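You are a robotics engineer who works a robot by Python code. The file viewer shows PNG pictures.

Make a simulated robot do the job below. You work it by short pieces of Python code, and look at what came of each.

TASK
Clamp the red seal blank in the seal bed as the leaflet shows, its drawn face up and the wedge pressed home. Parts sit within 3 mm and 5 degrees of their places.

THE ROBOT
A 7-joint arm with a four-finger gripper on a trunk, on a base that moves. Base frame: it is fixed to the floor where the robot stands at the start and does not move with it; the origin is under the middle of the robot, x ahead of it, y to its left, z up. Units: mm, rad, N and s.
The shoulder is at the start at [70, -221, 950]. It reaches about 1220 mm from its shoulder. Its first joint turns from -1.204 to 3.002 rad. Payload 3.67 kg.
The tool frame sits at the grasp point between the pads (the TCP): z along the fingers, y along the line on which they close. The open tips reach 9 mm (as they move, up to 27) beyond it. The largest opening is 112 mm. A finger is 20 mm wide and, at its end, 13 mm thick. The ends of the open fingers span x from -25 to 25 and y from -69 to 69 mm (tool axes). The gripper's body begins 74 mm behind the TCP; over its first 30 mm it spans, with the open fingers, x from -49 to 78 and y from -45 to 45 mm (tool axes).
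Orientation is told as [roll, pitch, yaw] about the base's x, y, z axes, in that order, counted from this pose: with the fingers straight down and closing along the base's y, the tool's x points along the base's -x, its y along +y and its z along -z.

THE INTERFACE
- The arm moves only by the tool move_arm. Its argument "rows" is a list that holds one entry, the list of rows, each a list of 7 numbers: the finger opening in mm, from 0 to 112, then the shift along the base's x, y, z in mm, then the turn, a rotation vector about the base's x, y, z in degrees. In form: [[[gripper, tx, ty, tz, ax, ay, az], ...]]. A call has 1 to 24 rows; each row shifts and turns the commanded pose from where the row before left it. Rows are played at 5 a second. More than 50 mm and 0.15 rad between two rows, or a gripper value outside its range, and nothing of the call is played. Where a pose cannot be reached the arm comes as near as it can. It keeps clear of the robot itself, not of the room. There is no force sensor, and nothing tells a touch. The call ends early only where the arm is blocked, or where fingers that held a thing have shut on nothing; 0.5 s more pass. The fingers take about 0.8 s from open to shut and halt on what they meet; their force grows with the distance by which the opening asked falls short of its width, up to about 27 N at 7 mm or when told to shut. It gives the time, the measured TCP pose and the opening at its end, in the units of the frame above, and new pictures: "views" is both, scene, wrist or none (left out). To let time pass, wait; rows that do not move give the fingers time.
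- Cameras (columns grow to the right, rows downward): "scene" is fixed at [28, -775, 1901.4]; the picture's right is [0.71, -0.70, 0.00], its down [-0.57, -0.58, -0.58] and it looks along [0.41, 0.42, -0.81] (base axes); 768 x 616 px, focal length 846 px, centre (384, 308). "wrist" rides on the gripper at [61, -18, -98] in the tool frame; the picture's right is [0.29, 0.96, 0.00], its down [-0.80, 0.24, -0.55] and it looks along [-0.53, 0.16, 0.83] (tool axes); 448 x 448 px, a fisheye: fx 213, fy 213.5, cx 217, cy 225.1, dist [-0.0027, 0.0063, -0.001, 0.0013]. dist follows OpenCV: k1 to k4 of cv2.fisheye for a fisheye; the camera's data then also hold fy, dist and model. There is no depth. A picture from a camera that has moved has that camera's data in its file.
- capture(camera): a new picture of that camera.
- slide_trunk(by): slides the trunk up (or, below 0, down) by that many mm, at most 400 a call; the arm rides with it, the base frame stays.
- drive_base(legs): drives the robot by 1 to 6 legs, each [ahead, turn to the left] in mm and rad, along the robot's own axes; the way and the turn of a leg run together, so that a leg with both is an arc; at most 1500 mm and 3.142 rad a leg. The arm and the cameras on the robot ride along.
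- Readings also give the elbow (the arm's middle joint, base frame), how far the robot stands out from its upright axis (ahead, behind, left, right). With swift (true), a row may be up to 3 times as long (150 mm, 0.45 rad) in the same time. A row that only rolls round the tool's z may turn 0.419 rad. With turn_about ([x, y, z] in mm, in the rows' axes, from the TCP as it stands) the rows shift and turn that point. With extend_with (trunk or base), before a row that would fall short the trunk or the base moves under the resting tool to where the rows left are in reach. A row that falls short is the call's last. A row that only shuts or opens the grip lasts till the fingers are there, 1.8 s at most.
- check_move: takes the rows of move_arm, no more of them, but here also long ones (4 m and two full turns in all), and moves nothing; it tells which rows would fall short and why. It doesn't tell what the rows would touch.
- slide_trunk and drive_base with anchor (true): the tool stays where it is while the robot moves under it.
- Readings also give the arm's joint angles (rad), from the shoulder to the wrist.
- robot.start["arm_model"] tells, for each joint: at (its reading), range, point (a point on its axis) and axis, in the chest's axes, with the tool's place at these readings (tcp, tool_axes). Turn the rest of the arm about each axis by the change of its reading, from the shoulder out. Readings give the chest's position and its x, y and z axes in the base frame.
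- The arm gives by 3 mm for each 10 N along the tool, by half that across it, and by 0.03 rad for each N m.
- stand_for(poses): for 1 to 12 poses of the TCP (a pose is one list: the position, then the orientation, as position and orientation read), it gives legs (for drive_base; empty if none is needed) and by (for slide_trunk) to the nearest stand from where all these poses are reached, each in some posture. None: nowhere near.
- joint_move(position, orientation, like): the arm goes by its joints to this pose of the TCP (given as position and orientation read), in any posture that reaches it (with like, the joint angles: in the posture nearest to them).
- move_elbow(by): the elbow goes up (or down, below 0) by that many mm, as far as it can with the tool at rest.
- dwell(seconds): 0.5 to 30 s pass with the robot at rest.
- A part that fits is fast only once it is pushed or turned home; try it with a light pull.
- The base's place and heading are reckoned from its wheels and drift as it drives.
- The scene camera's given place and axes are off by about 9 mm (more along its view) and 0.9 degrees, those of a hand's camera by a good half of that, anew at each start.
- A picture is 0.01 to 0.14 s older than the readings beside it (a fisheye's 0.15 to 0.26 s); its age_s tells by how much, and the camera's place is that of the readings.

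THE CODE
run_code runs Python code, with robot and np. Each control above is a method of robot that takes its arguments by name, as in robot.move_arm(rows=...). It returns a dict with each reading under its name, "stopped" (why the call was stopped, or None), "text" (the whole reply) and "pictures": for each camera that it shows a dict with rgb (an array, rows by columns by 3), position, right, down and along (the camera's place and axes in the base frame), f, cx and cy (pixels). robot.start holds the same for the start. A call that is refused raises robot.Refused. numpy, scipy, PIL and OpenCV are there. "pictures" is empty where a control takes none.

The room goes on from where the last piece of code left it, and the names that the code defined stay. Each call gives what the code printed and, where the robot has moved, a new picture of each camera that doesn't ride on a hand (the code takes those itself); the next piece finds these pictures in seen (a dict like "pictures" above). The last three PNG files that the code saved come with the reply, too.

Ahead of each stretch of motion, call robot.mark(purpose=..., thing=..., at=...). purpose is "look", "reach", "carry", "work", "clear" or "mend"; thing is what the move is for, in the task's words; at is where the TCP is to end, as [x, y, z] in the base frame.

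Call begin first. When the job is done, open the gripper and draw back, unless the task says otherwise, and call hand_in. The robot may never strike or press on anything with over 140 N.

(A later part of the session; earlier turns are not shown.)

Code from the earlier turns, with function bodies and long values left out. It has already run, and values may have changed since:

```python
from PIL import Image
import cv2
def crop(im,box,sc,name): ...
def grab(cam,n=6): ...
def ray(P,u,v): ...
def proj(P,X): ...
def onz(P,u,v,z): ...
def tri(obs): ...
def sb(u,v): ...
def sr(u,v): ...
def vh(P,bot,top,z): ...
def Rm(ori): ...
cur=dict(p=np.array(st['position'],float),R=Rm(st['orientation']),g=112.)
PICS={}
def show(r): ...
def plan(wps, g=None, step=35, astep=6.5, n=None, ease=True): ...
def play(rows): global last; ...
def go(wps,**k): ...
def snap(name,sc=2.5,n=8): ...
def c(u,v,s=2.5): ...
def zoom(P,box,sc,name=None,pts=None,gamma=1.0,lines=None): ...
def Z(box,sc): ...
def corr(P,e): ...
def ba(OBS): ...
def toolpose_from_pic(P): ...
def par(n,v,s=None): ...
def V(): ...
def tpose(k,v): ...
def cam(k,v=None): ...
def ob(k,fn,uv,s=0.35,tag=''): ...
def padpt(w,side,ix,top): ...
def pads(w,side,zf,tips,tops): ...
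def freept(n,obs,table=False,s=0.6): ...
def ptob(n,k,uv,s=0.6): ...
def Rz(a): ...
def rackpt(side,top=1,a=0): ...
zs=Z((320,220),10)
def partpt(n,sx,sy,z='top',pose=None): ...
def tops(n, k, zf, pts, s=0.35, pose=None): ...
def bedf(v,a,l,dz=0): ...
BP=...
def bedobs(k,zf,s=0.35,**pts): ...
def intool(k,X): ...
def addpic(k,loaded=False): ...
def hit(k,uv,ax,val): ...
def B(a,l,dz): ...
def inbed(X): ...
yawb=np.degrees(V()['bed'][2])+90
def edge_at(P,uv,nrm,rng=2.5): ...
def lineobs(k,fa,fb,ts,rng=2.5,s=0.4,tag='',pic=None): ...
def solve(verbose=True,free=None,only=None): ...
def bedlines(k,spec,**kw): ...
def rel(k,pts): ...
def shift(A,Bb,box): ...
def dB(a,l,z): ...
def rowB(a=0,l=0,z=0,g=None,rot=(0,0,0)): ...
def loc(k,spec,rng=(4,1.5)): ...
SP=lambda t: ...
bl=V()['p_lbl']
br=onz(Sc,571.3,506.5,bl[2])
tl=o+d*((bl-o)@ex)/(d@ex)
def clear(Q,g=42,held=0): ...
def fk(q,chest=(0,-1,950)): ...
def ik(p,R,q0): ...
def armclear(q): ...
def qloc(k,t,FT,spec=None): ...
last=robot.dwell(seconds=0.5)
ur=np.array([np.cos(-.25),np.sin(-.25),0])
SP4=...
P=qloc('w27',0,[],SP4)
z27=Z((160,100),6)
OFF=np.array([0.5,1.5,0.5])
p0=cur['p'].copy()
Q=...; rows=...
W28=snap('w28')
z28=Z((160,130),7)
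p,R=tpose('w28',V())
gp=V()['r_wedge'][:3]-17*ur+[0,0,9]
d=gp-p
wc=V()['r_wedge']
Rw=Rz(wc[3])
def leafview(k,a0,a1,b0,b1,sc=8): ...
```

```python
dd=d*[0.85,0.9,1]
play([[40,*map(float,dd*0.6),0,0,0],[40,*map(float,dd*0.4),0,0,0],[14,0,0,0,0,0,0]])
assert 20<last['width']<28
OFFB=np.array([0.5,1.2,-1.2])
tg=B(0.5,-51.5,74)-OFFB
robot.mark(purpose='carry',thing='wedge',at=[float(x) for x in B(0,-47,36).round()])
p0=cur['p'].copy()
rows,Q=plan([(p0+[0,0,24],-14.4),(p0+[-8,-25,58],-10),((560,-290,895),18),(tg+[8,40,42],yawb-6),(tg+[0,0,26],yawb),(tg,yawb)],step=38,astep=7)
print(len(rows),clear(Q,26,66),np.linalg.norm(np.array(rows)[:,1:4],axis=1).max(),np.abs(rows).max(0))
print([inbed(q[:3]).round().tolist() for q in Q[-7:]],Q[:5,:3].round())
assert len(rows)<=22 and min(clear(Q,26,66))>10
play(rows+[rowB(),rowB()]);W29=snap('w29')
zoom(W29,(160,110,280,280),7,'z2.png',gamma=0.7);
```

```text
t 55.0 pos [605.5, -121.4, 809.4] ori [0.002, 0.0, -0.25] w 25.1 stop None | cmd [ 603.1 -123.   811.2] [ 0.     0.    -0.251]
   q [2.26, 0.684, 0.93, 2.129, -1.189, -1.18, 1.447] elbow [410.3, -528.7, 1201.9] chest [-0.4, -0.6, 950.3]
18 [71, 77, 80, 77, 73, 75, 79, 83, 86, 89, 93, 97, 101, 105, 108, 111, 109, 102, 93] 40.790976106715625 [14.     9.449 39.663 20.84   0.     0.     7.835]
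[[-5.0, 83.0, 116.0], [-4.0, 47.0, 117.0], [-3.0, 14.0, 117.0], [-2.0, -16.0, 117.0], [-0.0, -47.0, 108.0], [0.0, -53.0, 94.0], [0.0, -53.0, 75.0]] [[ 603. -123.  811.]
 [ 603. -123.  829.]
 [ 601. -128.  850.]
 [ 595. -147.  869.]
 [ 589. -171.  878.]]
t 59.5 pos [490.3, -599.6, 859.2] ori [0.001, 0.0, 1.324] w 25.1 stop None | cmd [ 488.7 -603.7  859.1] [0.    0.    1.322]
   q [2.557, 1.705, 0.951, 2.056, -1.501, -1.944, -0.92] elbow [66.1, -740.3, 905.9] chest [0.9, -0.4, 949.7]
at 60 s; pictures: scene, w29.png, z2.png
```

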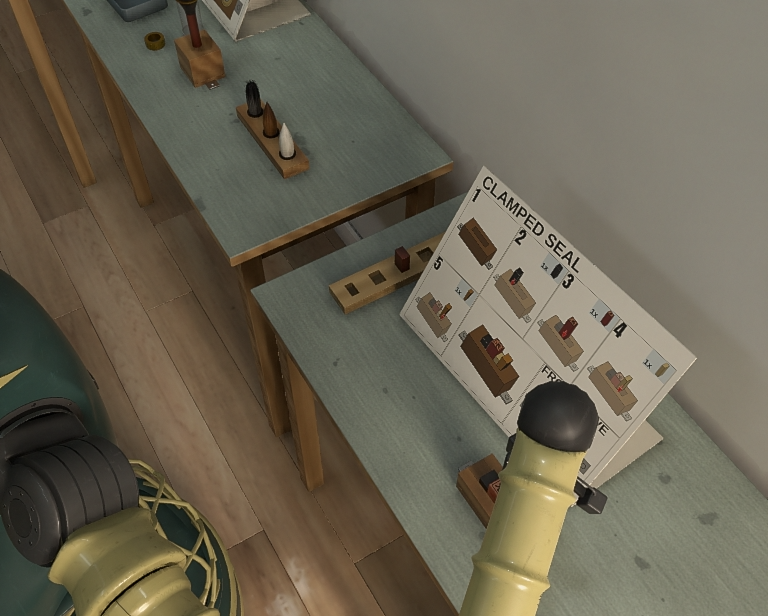

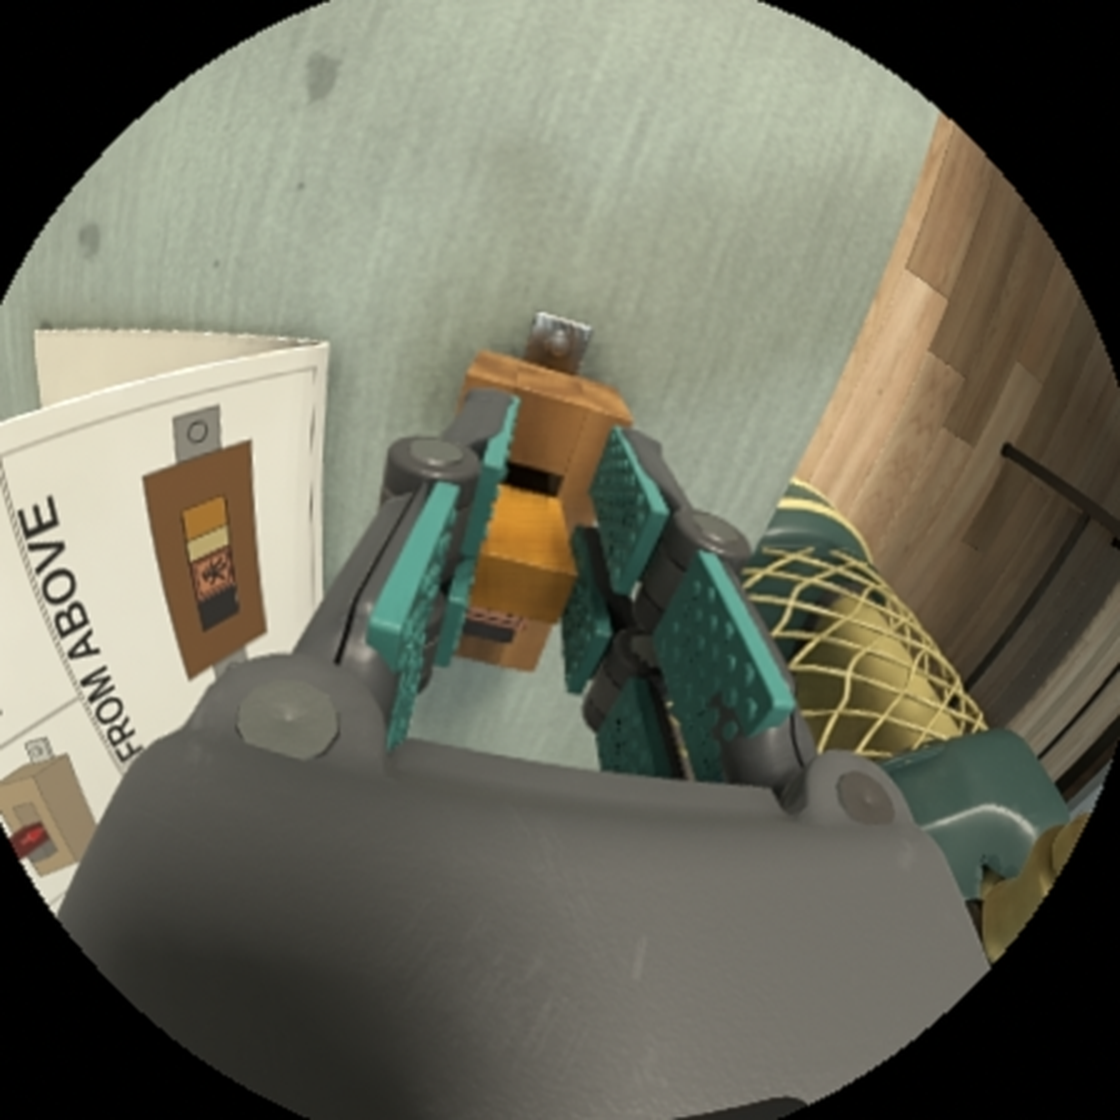

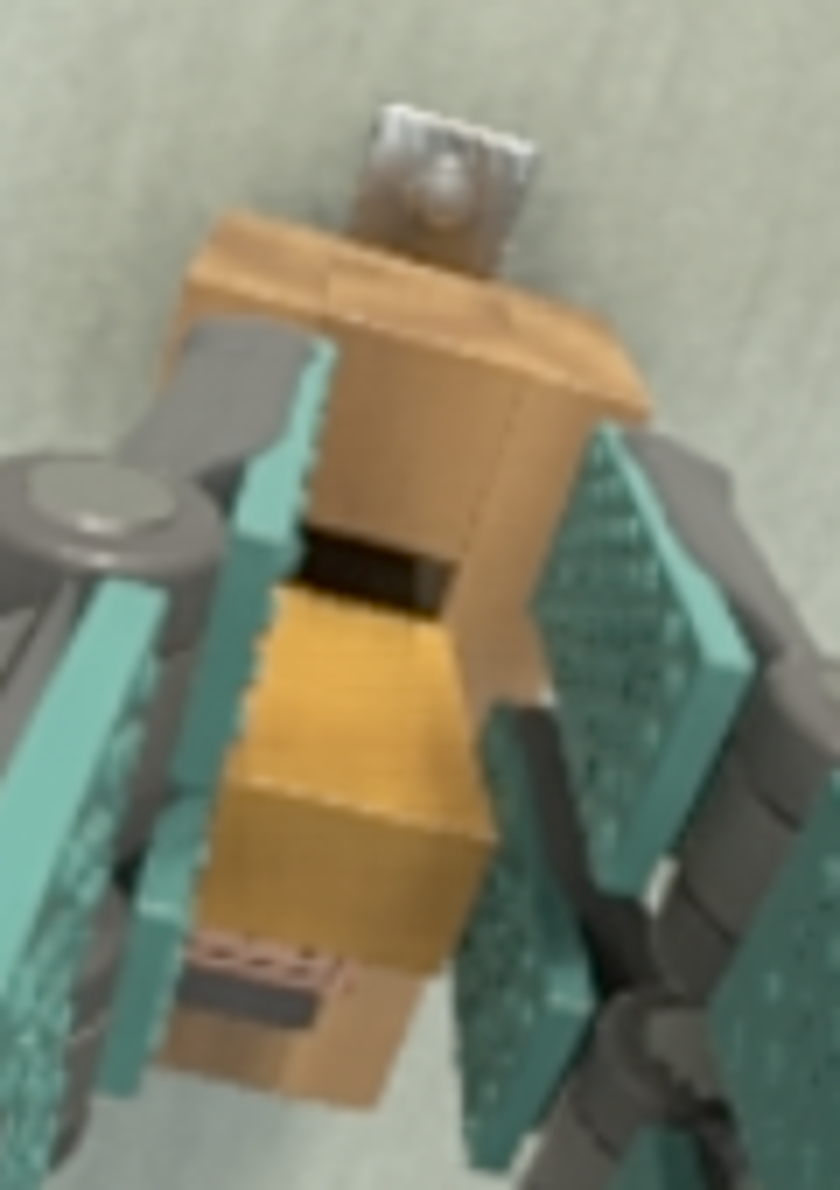

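```python
SP5=[('snr','snl',.04,.10,2),('sfr','snr',.3,.8,3),('fr','fl',.03,.08,2),('bfr','bnr',.15,.7,2),('fl','nl',.5,.8,3),('bnr','nr',.3,.7,2),('bfr','fr',.3,.7,2)]
loc('w29',SP5,rng=(3,1.5));z29=Z((160,110),7)
for p in [(230,772),(496,840),(200,926),(441,977)]: print(p,hit('tool',z29(*p),2,8.2))
for p in [(280,585),(445,620)]: print(p,hit('tool',z29(*p),2,64.5))
f=hit('tool',z29(445,620),2,64.5);FT=[f,f-[0,24.3,0],f-[10.8,0,0],hit('tool',z29(441,977),2,8.2),hit('tool',z29(496,840),2,8.2)]
rel('w29',FT)
for z in (25,35,45,55):
    C=cam('tool');x=-9.5-0.1*(z-8);uv=proj(C,[x,12.3,z])[0];dd=proj(C,[x-.1,12.3,z+1])[0]-uv;dd/=np.linalg.norm(dd)
    e,g_,o_=edge_at(W29,uv,np.array([-dd[1],dd[0]]));print(z,hit('tool',e,2,z),g_)
```

```text
w29 pic pose [ 490.5 -598.5  859.1] [0.002 0.    1.323] read [ 490.3 -599.6  859.2] [0.001 0.    1.324]
w29 snr-snl [0.4, 0.7]
w29 sfr-snr [-0.3, -0.3, -0.3]
w29 fr-fl [0.5, 0.8]
w29 bfr-bnr [-0.6, -0.2]
w29 fl-nl [-0.4, -0.1, -0.2]
w29 bnr-nr [0.2, -0.4]
w29 bfr-fr [0.1, 0.5]
e_w29 [-0.311  0.409  0.005  0.    -0.     0.   ] +- [0.19 0.24 0.41 0.   0.   0.  ]
cost 2.3 w29 0.15 ; 
w29 snr-snl [-0.1, 0.2]
w29 sfr-snr [0.0, 0.0, 0.1]
w29 fr-fl [0.0, 0.4]
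w29 bfr-bnr [-0.3, 0.2]
w29 fl-nl [-0.2, 0.2, 0.1]
w29 bnr-nr [0.2, -0.4]
w29 bfr-fr [-0.3, -0.1]
e_w29 [-0.296  0.405 -0.028  0.    -0.     0.   ] +- [0.19 0.24 0.41 0.   0.   0.  ]
cost 2.5 w29 0.15 ; 
(230, 772) [ -8.82 -11.75   8.2 ]
(496, 840) [-9.14 12.52  8.2 ]
(200, 926) [-25.96 -10.69   8.2 ]
(441, 977) [-25.51  12.57   8.2 ]
(280, 585) [-16.63  -8.77  64.5 ]
(445, 620) [-15.57  11.92  64.5 ]
tcp in bed [  0.41 -47.52  75.28] rot [0.   0.09 0.04]
   [-15.57  11.92  64.5 ] [-11.62 -31.95  10.8 ]
   [-15.57 -12.38  64.5 ] [ 12.68 -31.94  10.76]
   [-26.37  11.92  64.5 ] [-11.63 -21.15  10.8 ]
   [-25.51  12.57   8.2 ] [-12.19 -22.01  67.1 ]
   [-9.14 12.52  8.2 ] [-12.13 -38.38  67.1 ]
25 [-11.2  12.3  25. ] 36.74557591688429
35 [-12.06  12.56  35.  ] 26.317781457209705
45 [-13.31  12.1   45.  ] 34.86827068463328
55 [-14.4   11.94  55.  ] 41.03916815551087
at 60 s; pictures: none, as the robot has not moved
```

```python
zoom(grab('scene'),(335,245,420,305),12,'z1.png',gamma=0.6)
play([rowB(-0.3,-1.3,-1.5),rowB(0,0,-6),rowB(),rowB()]);P=qloc('w30',0,FT,SP5);zoom(P,(160,110,280,280),7,'z2.png',gamma=0.7);
```

```text
t 60.4 pos [489.7, -601.5, 850.4] ori [0.001, 0.0, 1.324] w 25.1 stop None | cmd [ 488.1 -604.9  851.6] [0.    0.    1.322]
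   q [2.55, 1.714, 0.946, 2.058, -1.513, -1.936, -0.927] elbow [63.1, -740.6, 897.4] chest [-0.8, 0.0, 950.4]
['e_w30 [ 0.173 -0.011  0.481  0.    -0.     0.   ] +- [0.22 0.3  0.43 0.   0.   0.  ]', "cost 12.3 w30 0.49 [('snr-snl', [1.2, 0.0]), ('bnr-nr', [-1.8, 0.0])]; "]
tcp in bed [  1.45 -50.15  66.97] rot [0.07 0.02 0.05]
   [-15.57  11.92  64.5 ] [-10.51 -34.51   2.49]
   [-15.57 -12.38  64.5 ] [ 13.79 -34.49   2.49]
   [-26.37  11.92  64.5 ] [-10.52 -23.71   2.51]
   [-25.51  12.57   8.2 ] [-11.15 -24.64  58.81]
   [-9.14 12.52  8.2 ] [-11.08 -41.01  58.79]
at 60 s; pictures: scene, z1.png, z2.png
```

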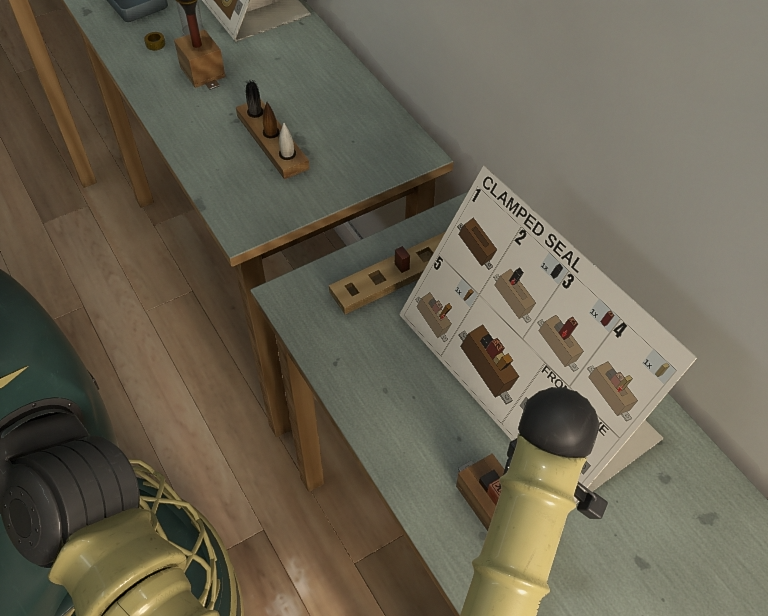

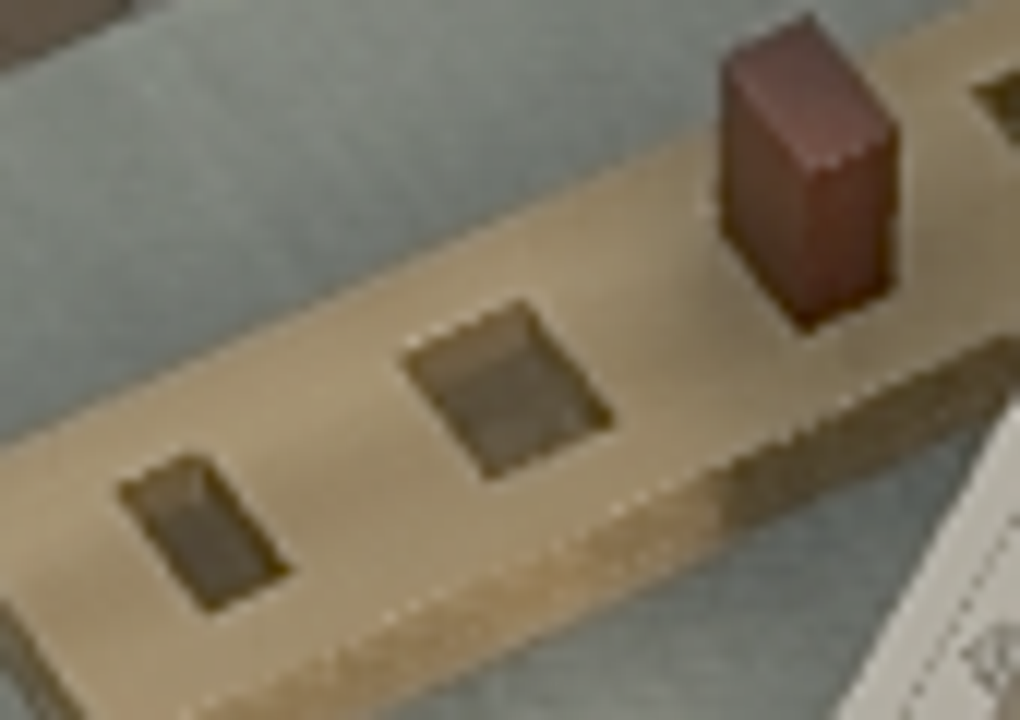

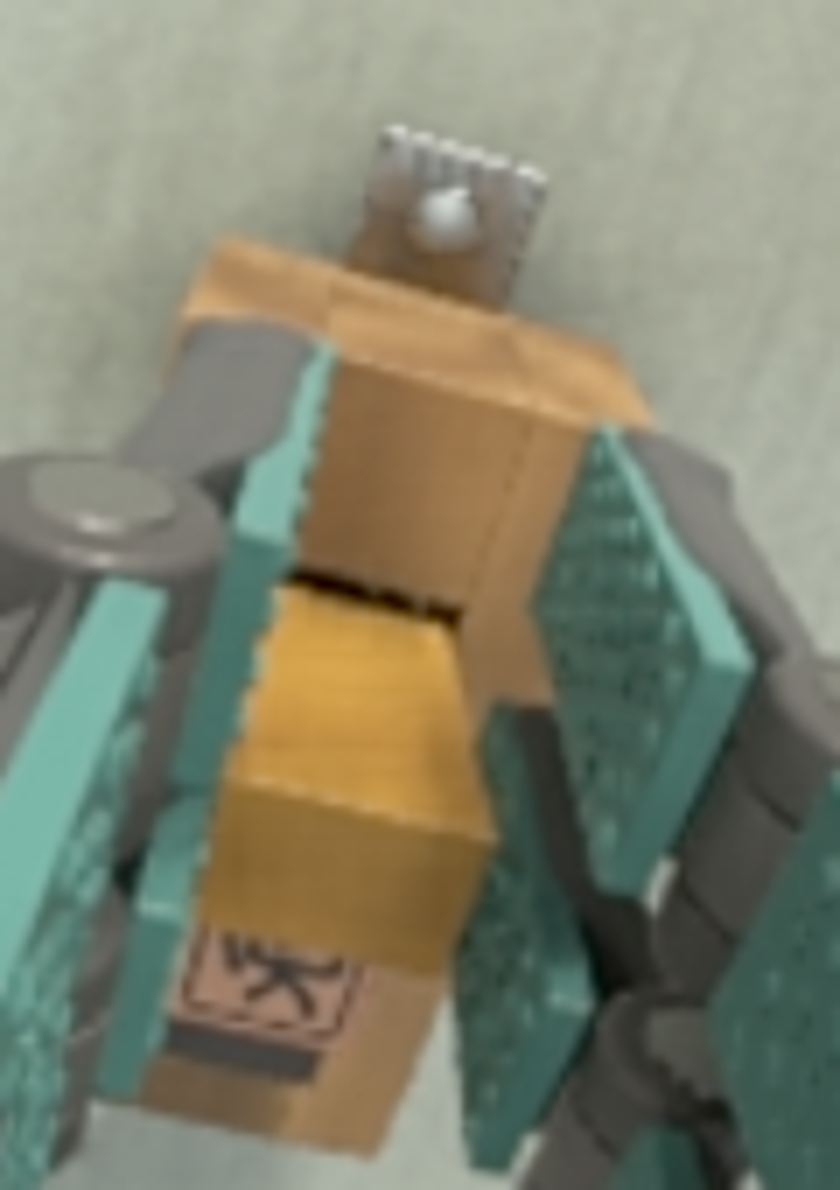

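```python
SP6=[('sfr','snr',.3,.8,3),('fr','fl',.02,.05,2),('bfr','bnr',.12,.2,2),('fl','nl',.35,.8,3),('nr','nl',.75,.95,3),('bnr','nr',.25,.6,3),('bfr','fr',.25,.75,3)]
loc('w30',SP6,rng=(2.5,1.5));rel('w30',FT)
def wire(k):
    v=V();C=cam(k);return [proj(C,np.linspace(BP[a](v),BP[b](v),12)) for a,b in [('fr','nr'),('fr','fl'),('nr','nl'),('fl','nl'),('sfr','snr'),('snr','snl'),('sfr','sfl'),('bfr','bnr'),('bfr','fr'),('bnr','nr')]]+[proj(C,np.linspace(B(s*12.86,-35.35,0),B(s*12.86,-62.1,0),5)) for s in(-1,1)]
zoom(PICS['w30'],(170,135,265,280),9,'z2.png',gamma=0.7,lines=wire('w30'));
zoom(PICS['w30'],(190,160,250,220),16,'z1.png',gamma=0.7);
for q in [(467,613),(500,505),(515,460)]: print(inbed(onz(cam('w30'),*z29(*q),V()['bed'][3])))
for q in [(462,563),(490,470),(505,425)]: print(inbed(onz(cam('w29'),*z29(*q),V()['bed'][3])))
```

```text
w30 pic pose [ 490.9 -601.3  850.3] [-0.    -0.002  1.323] read [ 489.7 -601.5  850.4] [0.001 0.    1.324]
w30 sfr-snr [2.4, 2.4, 2.4]
w30 fr-fl [-1.1, 0.1]
w30 bfr-bnr [-0.5, -0.5]
w30 fl-nl [-0.8, -0.6, -0.3]
w30 nr-nl [0.3, 0.2, 0.3]
w30 bnr-nr [-0.2, -0.4, -0.6]
w30 bfr-fr [-0.3, 0.2, -0.1]
e_w30 [ 0.203  0.306  0.521  0.    -0.     0.001] +- [0.18 0.26 0.39 0.   0.   0.  ]
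cost 4.1 w30 0.2 ; 
w30 sfr-snr [0.1, 0.3, 0.1]
w30 fr-fl [-1.1, 0.1]
w30 bfr-bnr [0.0, 0.0]
w30 fl-nl [-0.2, 0.0, 0.2]
w30 nr-nl [0.3, 0.1, 0.2]
w30 bnr-nr [0.1, 0.0, -0.2]
w30 bfr-fr [-0.2, 0.1, 0.0]
e_w30 [ 0.225  0.202  0.538  0.    -0.     0.001] +- [0.18 0.23 0.38 0.   0.   0.  ]
cost 4.5 w30 0.2 ; 
tcp in bed [  1.45 -49.93  67.03] rot [0.07 0.02 0.1 ]
   [-15.57  11.92  64.5 ] [-10.52 -34.3    2.55]
   [-15.57 -12.38  64.5 ] [ 13.78 -34.26   2.54]
   [-26.37  11.92  64.5 ] [-10.54 -23.5    2.57]
   [-25.51  12.57   8.2 ] [-11.17 -24.43  58.86]
   [-9.14 12.52  8.2 ] [-11.09 -40.8   58.84]
[-13.324 -34.84    0.   ]
[-12.683 -49.799   0.   ]
[-12.569 -55.829   0.   ]
[-13.246 -35.436   0.   ]
[-12.72  -48.628   0.   ]
[-12.644 -54.853   0.   ]
at 60 s; pictures: z2.png, z1.png
```

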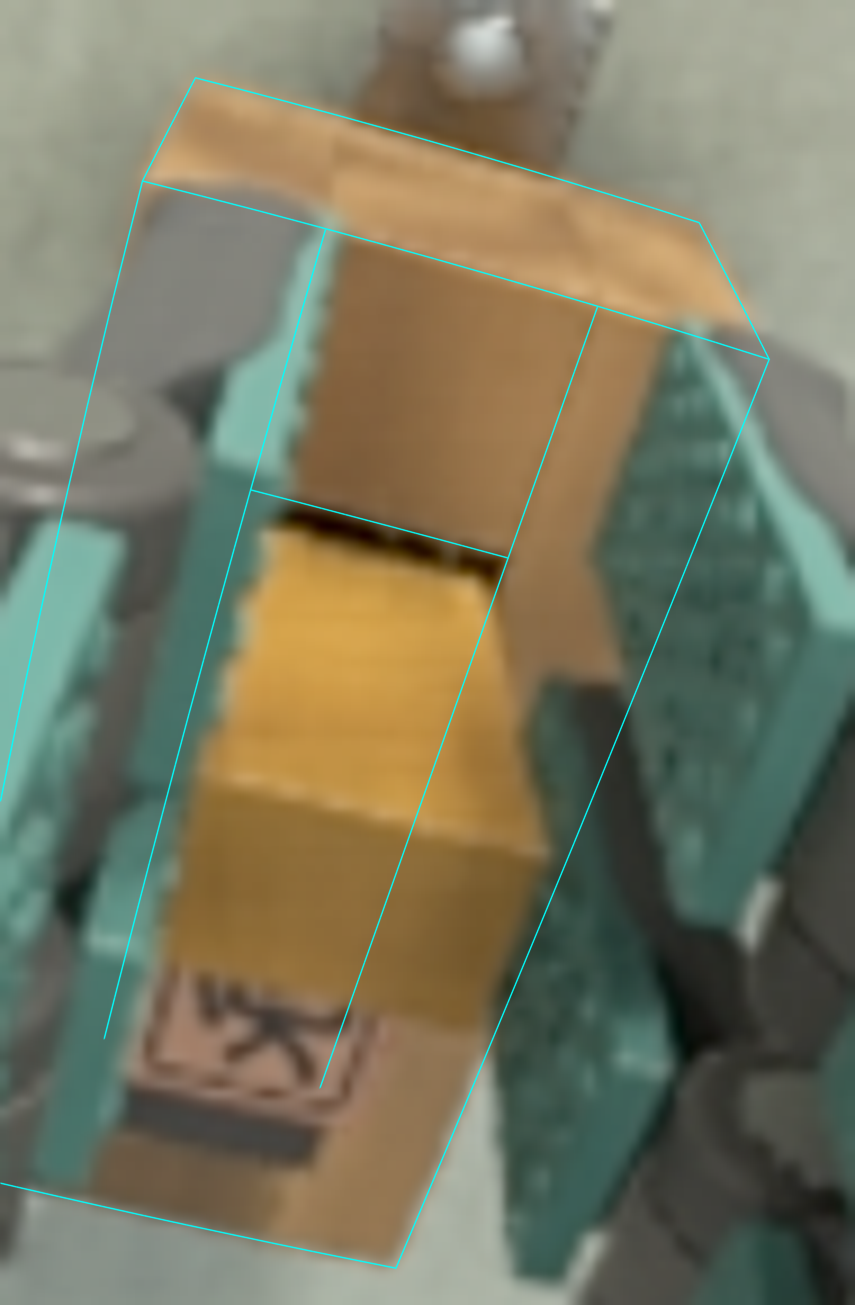

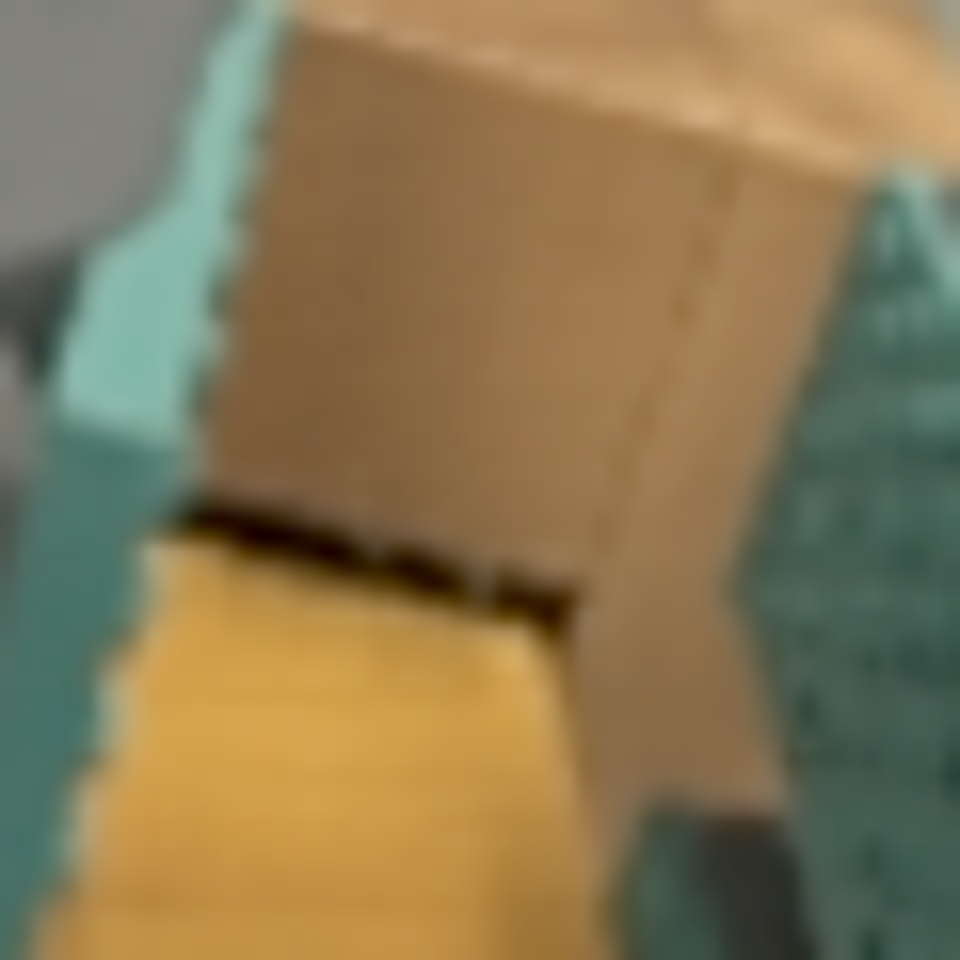

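```python
play([rowB(-1.3,1.0,-1.0),rowB(),rowB()]);P=qloc('w31',0,FT,SP6);zoom(P,(170,135,265,280),9,'z2.png',gamma=0.7,lines=wire('w31'));
```

```text
t 61.1 pos [488.2, -600.4, 850.2] ori [0.001, 0.0, 1.324] w 25.1 stop None | cmd [ 487.1 -603.6  850.6] [0.    0.    1.322]
   q [2.55, 1.719, 0.946, 2.063, -1.513, -1.936, -0.925] elbow [60.3, -741.6, 900.0] chest [-0.8, 0.4, 950.4]
['e_w31 [ 0.147  0.4   -0.101  0.    -0.     0.001] +- [0.17 0.25 0.38 0.   0.   0.  ]', 'cost 2.0 w31 0.13 ; ']
tcp in bed [ -0.67 -49.68  65.53] rot [0.   0.   0.05]
   [-15.57  11.92  64.5 ] [-12.6  -34.12   1.03]
   [-15.57 -12.38  64.5 ] [ 11.7  -34.1    1.03]
   [-26.37  11.92  64.5 ] [-12.61 -23.32   1.03]
   [-25.51  12.57   8.2 ] [-13.26 -24.19  57.33]
   [-9.14 12.52  8.2 ] [-13.2  -40.56  57.33]
at 61 s; pictures: scene, z2.png
```

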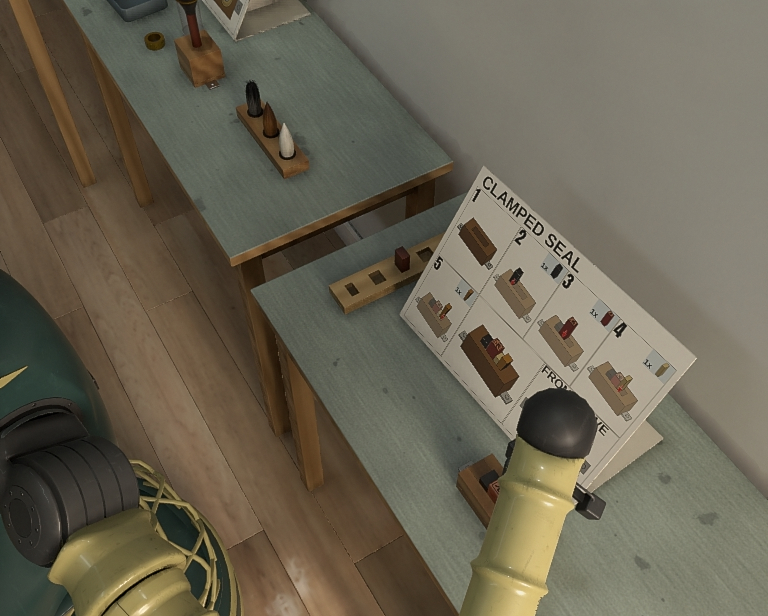

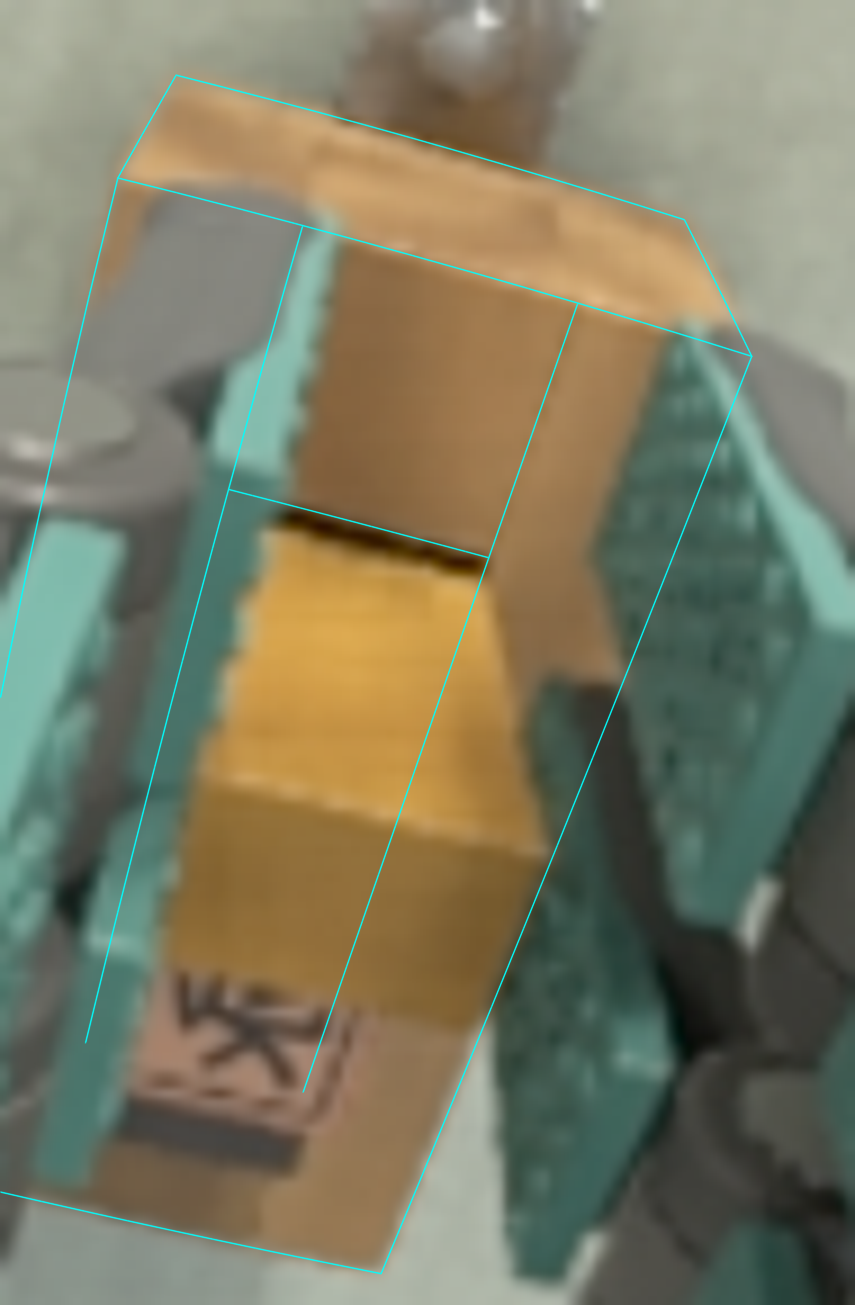

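```python
play([rowB(0.3,0.6,-0.8),rowB(0,0.2,-3),rowB(0,0.2,-4),rowB(),rowB()]);P=qloc('w32',0,FT,SP6[1:]);zoom(P,(170,135,265,280),9,'z2.png',gamma=0.7,lines=wire('w32'));
```

```text
t 62.4 pos [488.9, -600.2, 842.4] ori [0.002, 0.0, 1.324] w 25.1 stop None | cmd [ 487.6 -602.7  842.8] [0.    0.    1.322]
   q [2.543, 1.723, 0.939, 2.066, -1.522, -1.925, -0.925] elbow [61.4, -740.5, 894.9] chest [-0.9, 0.3, 950.4]
['e_w32 [ 0.164 -0.472 -0.552 -0.    -0.     0.   ] +- [0.17 0.25 0.38 0.   0.   0.  ]', 'cost 1.5 w32 0.1 ; ']
tcp in bed [ -0.17 -49.34  57.83] rot [0.02 0.07 0.04]
   [-15.57  11.92  64.5 ] [-12.17 -33.76  -6.65]
   [-15.57 -12.38  64.5 ] [ 12.13 -33.74  -6.68]
   [-26.37  11.92  64.5 ] [-12.18 -22.96  -6.64]
   [-25.51  12.57   8.2 ] [-12.77 -23.84  49.66]
   [-9.14 12.52  8.2 ] [-12.7  -40.21  49.65]
at 62 s; pictures: scene, z2.png
```

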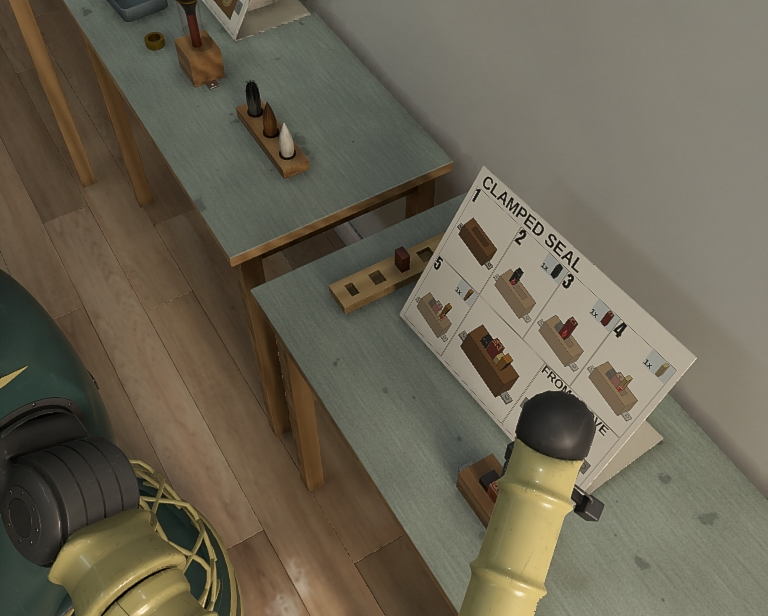

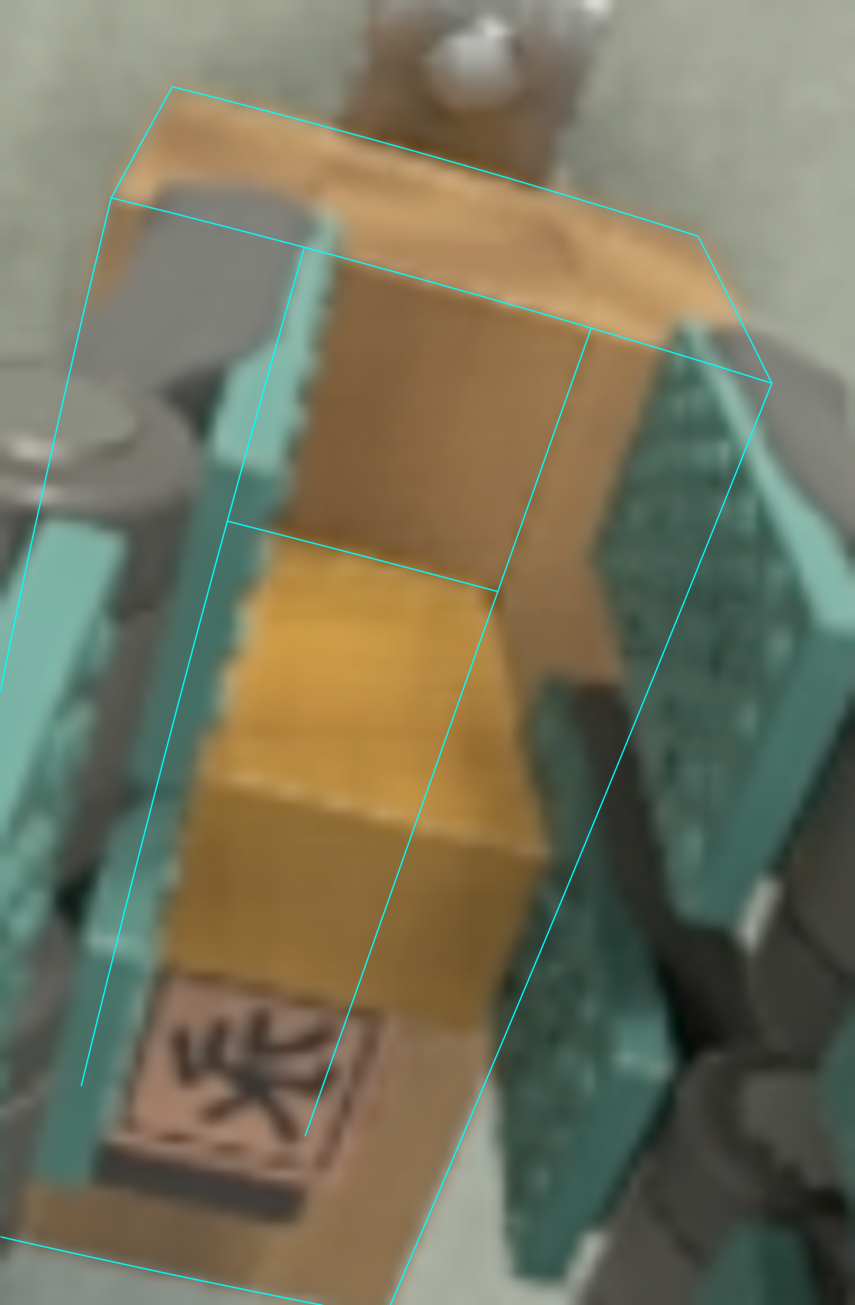

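```python
robot.mark(purpose='work',thing='wedge',at=[float(x) for x in B(0,-47,33).round()])
play([rowB(0.2,0.8,-7),rowB(0,0.7,-7),rowB(0,0.4,-5),rowB(0,0.3,-4),rowB(0,0,-3),rowB(),rowB()])
SP7=[('sfr','snr',.35,.75,3),('bfr','bnr',.1,.2,2),('bfr','bnr',.78,.9,2),('fl','nl',.35,.8,3),('nr','nl',.75,.95,3),('bnr','nr',.25,.6,3),('bfr','fr',.25,.75,3)]
P=qloc('w33',0,FT,SP7);zoom(P,(160,130,280,305),7,'z2.png',gamma=0.7,lines=wire('w33'));
```

```text
t 63.9 pos [489.6, -600.3, 820.5] ori [0.002, 0.0, 1.322] w 25.1 stop None | cmd [ 488.3 -600.6  816.8] [0.    0.    1.322]
   q [2.522, 1.735, 0.918, 2.075, -1.55, -1.892, -0.929] elbow [55.1, -739.1, 889.3] chest [-0.7, -0.8, 949.7]
['e_w33 [ 0.232  0.618  0.076 -0.001  0.     0.   ] +- [0.17 0.2  0.33 0.   0.   0.  ]', 'cost 4.5 w33 0.22 ; ']
tcp in bed [ -0.17 -48.    36.54] rot [-0.02  0.1  -0.09]
   [-15.57  11.92  64.5 ] [-12.18 -32.44 -27.95]
   [-15.57 -12.38  64.5 ] [ 12.12 -32.47 -27.99]
   [-26.37  11.92  64.5 ] [-12.17 -21.64 -27.95]
   [-25.51  12.57   8.2 ] [-12.71 -22.47  28.35]
   [-9.14 12.52  8.2 ] [-12.69 -38.84  28.36]
at 64 s; pictures: scene, z2.png
```

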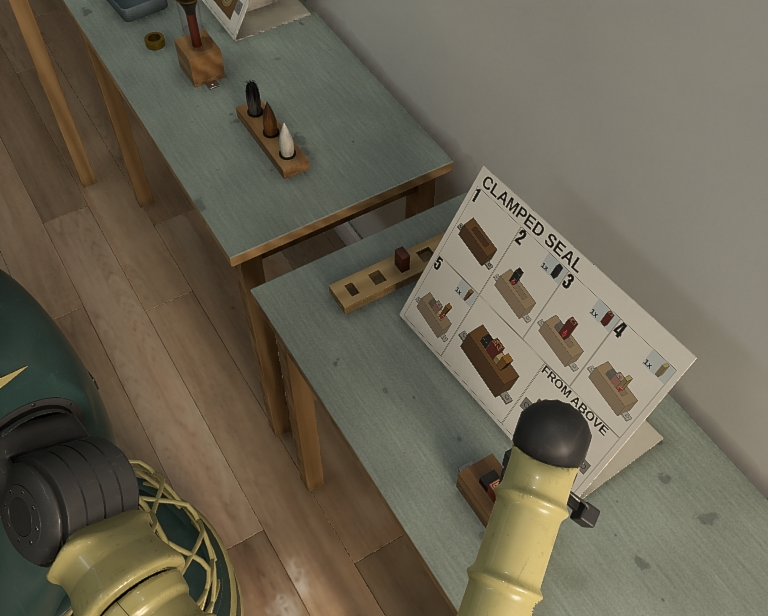

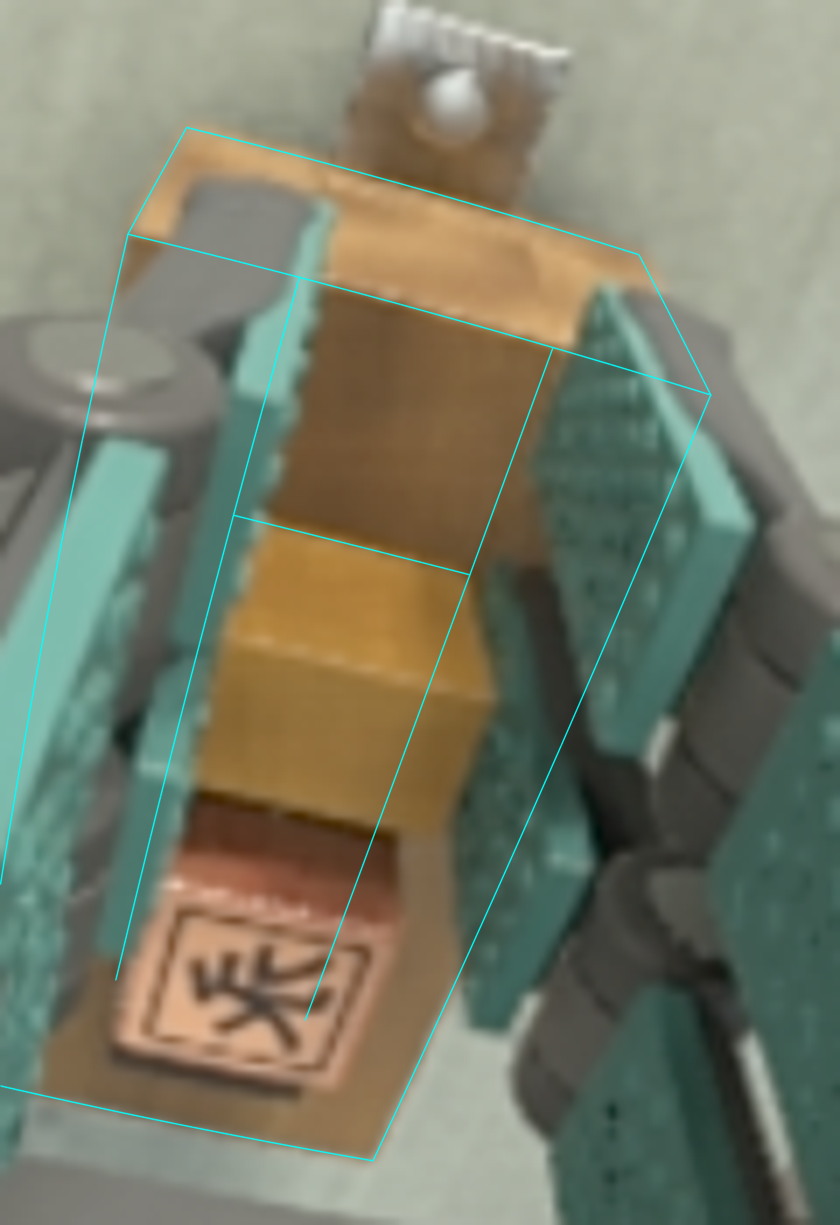

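```python
play([rowB(0,0.2,-3),rowB(0,0.2,-2.5),rowB(0,0,-1.5),rowB(),rowB()])
P=qloc('w34',0,FT,SP7);zoom(P,(160,130,280,305),7,'z2.png',gamma=0.7,lines=wire('w34'));
wp=[z29(496,840),z29(441,977),z29(350,800)]
print(shift(PICS['w33'],P,wp))
```

```text
t 65.0 pos [489.5, -600.3, 820.2] ori [-0.002, -0.005, 1.32] w 25.1 stop None | cmd [ 488.4 -600.2  809.8] [0.    0.    1.322]
   q [2.522, 1.74, 0.918, 2.075, -1.55, -1.887, -0.93] elbow [53.3, -738.5, 887.3] chest [-0.8, -0.2, 950.0]
['e_w34 [ 0.166  0.615 -0.489 -0.    -0.     0.   ] +- [0.17 0.19 0.33 0.   0.   0.  ]', 'cost 2.1 w34 0.11 ; ']
tcp in bed [ -0.18 -47.93  36.11] rot [ 0.3  -0.17 -0.13]
   [-15.57  11.92  64.5 ] [-11.88 -31.99 -28.34]
   [-15.57 -12.38  64.5 ] [ 12.42 -32.05 -28.27]
   [-26.37  11.92  64.5 ] [-11.85 -21.19 -28.29]
   [-25.51  12.57   8.2 ] [-12.67 -22.35  28.01]
   [-9.14 12.52  8.2 ] [-12.66 -38.72  27.92]
[[-0.5899999737739563, 0.14000000059604645], [-0.07999999821186066, 0.28999999165534973], [-0.949999988079071, 0.019999999552965164]]
at 65 s; pictures: scene, z2.png
```

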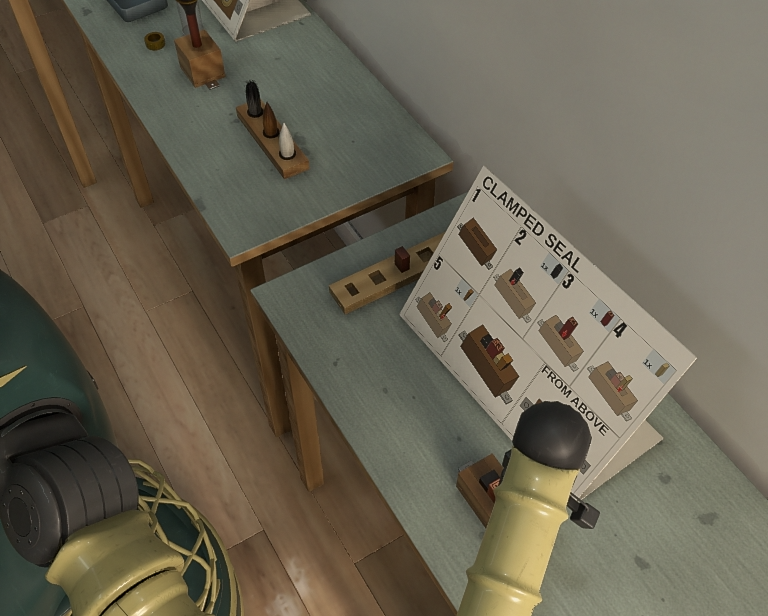

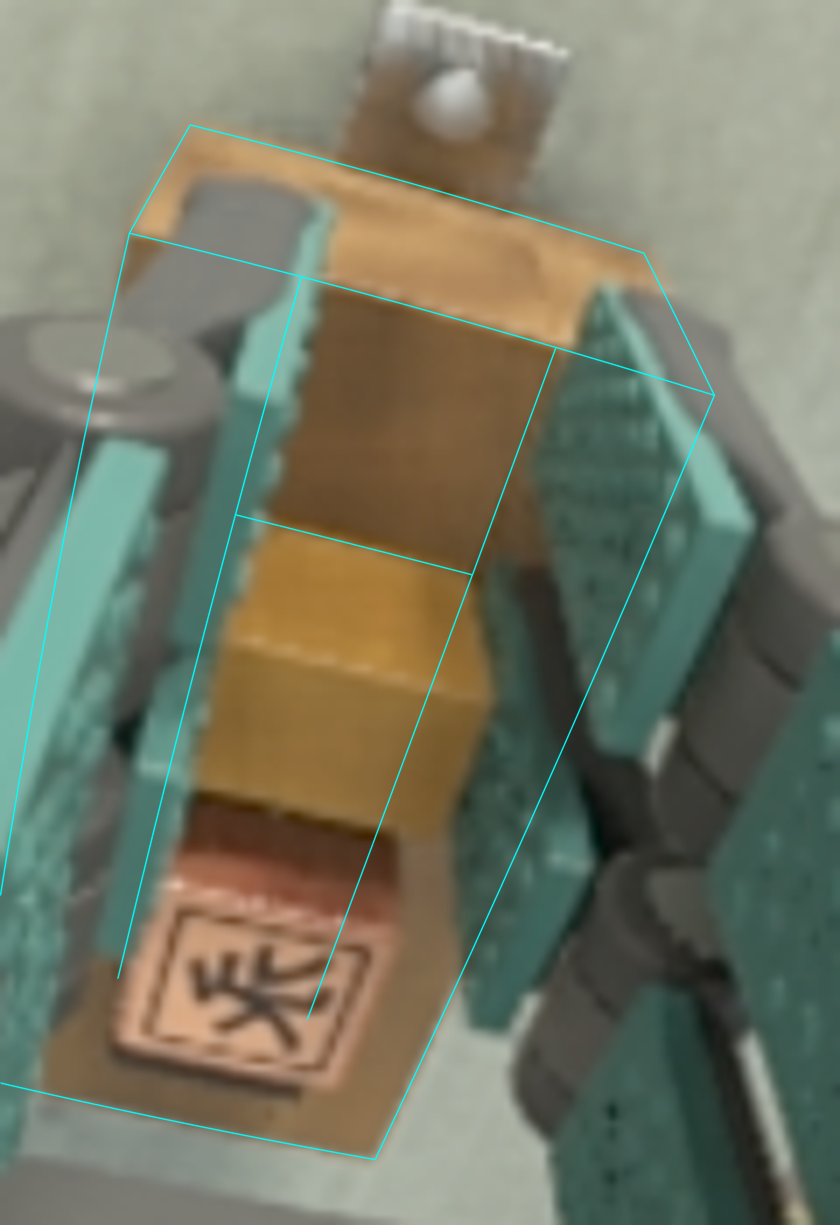

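```python
Image.fromarray(leafview('s',105,265,10,130,8)).save('z1.png')
ims=[leafview(k,120,250,20,130,5) for k in ['w0','w1','w6','w2']]
Image.fromarray(np.vstack([np.hstack(ims[:2]),np.hstack(ims[2:])])).save('z2.png')
Image.fromarray(leafview('w10',255,415,25,105,8)).save('z3.png')
```

```text
at 65 s; pictures: z1.png, z2.png, z3.png
```

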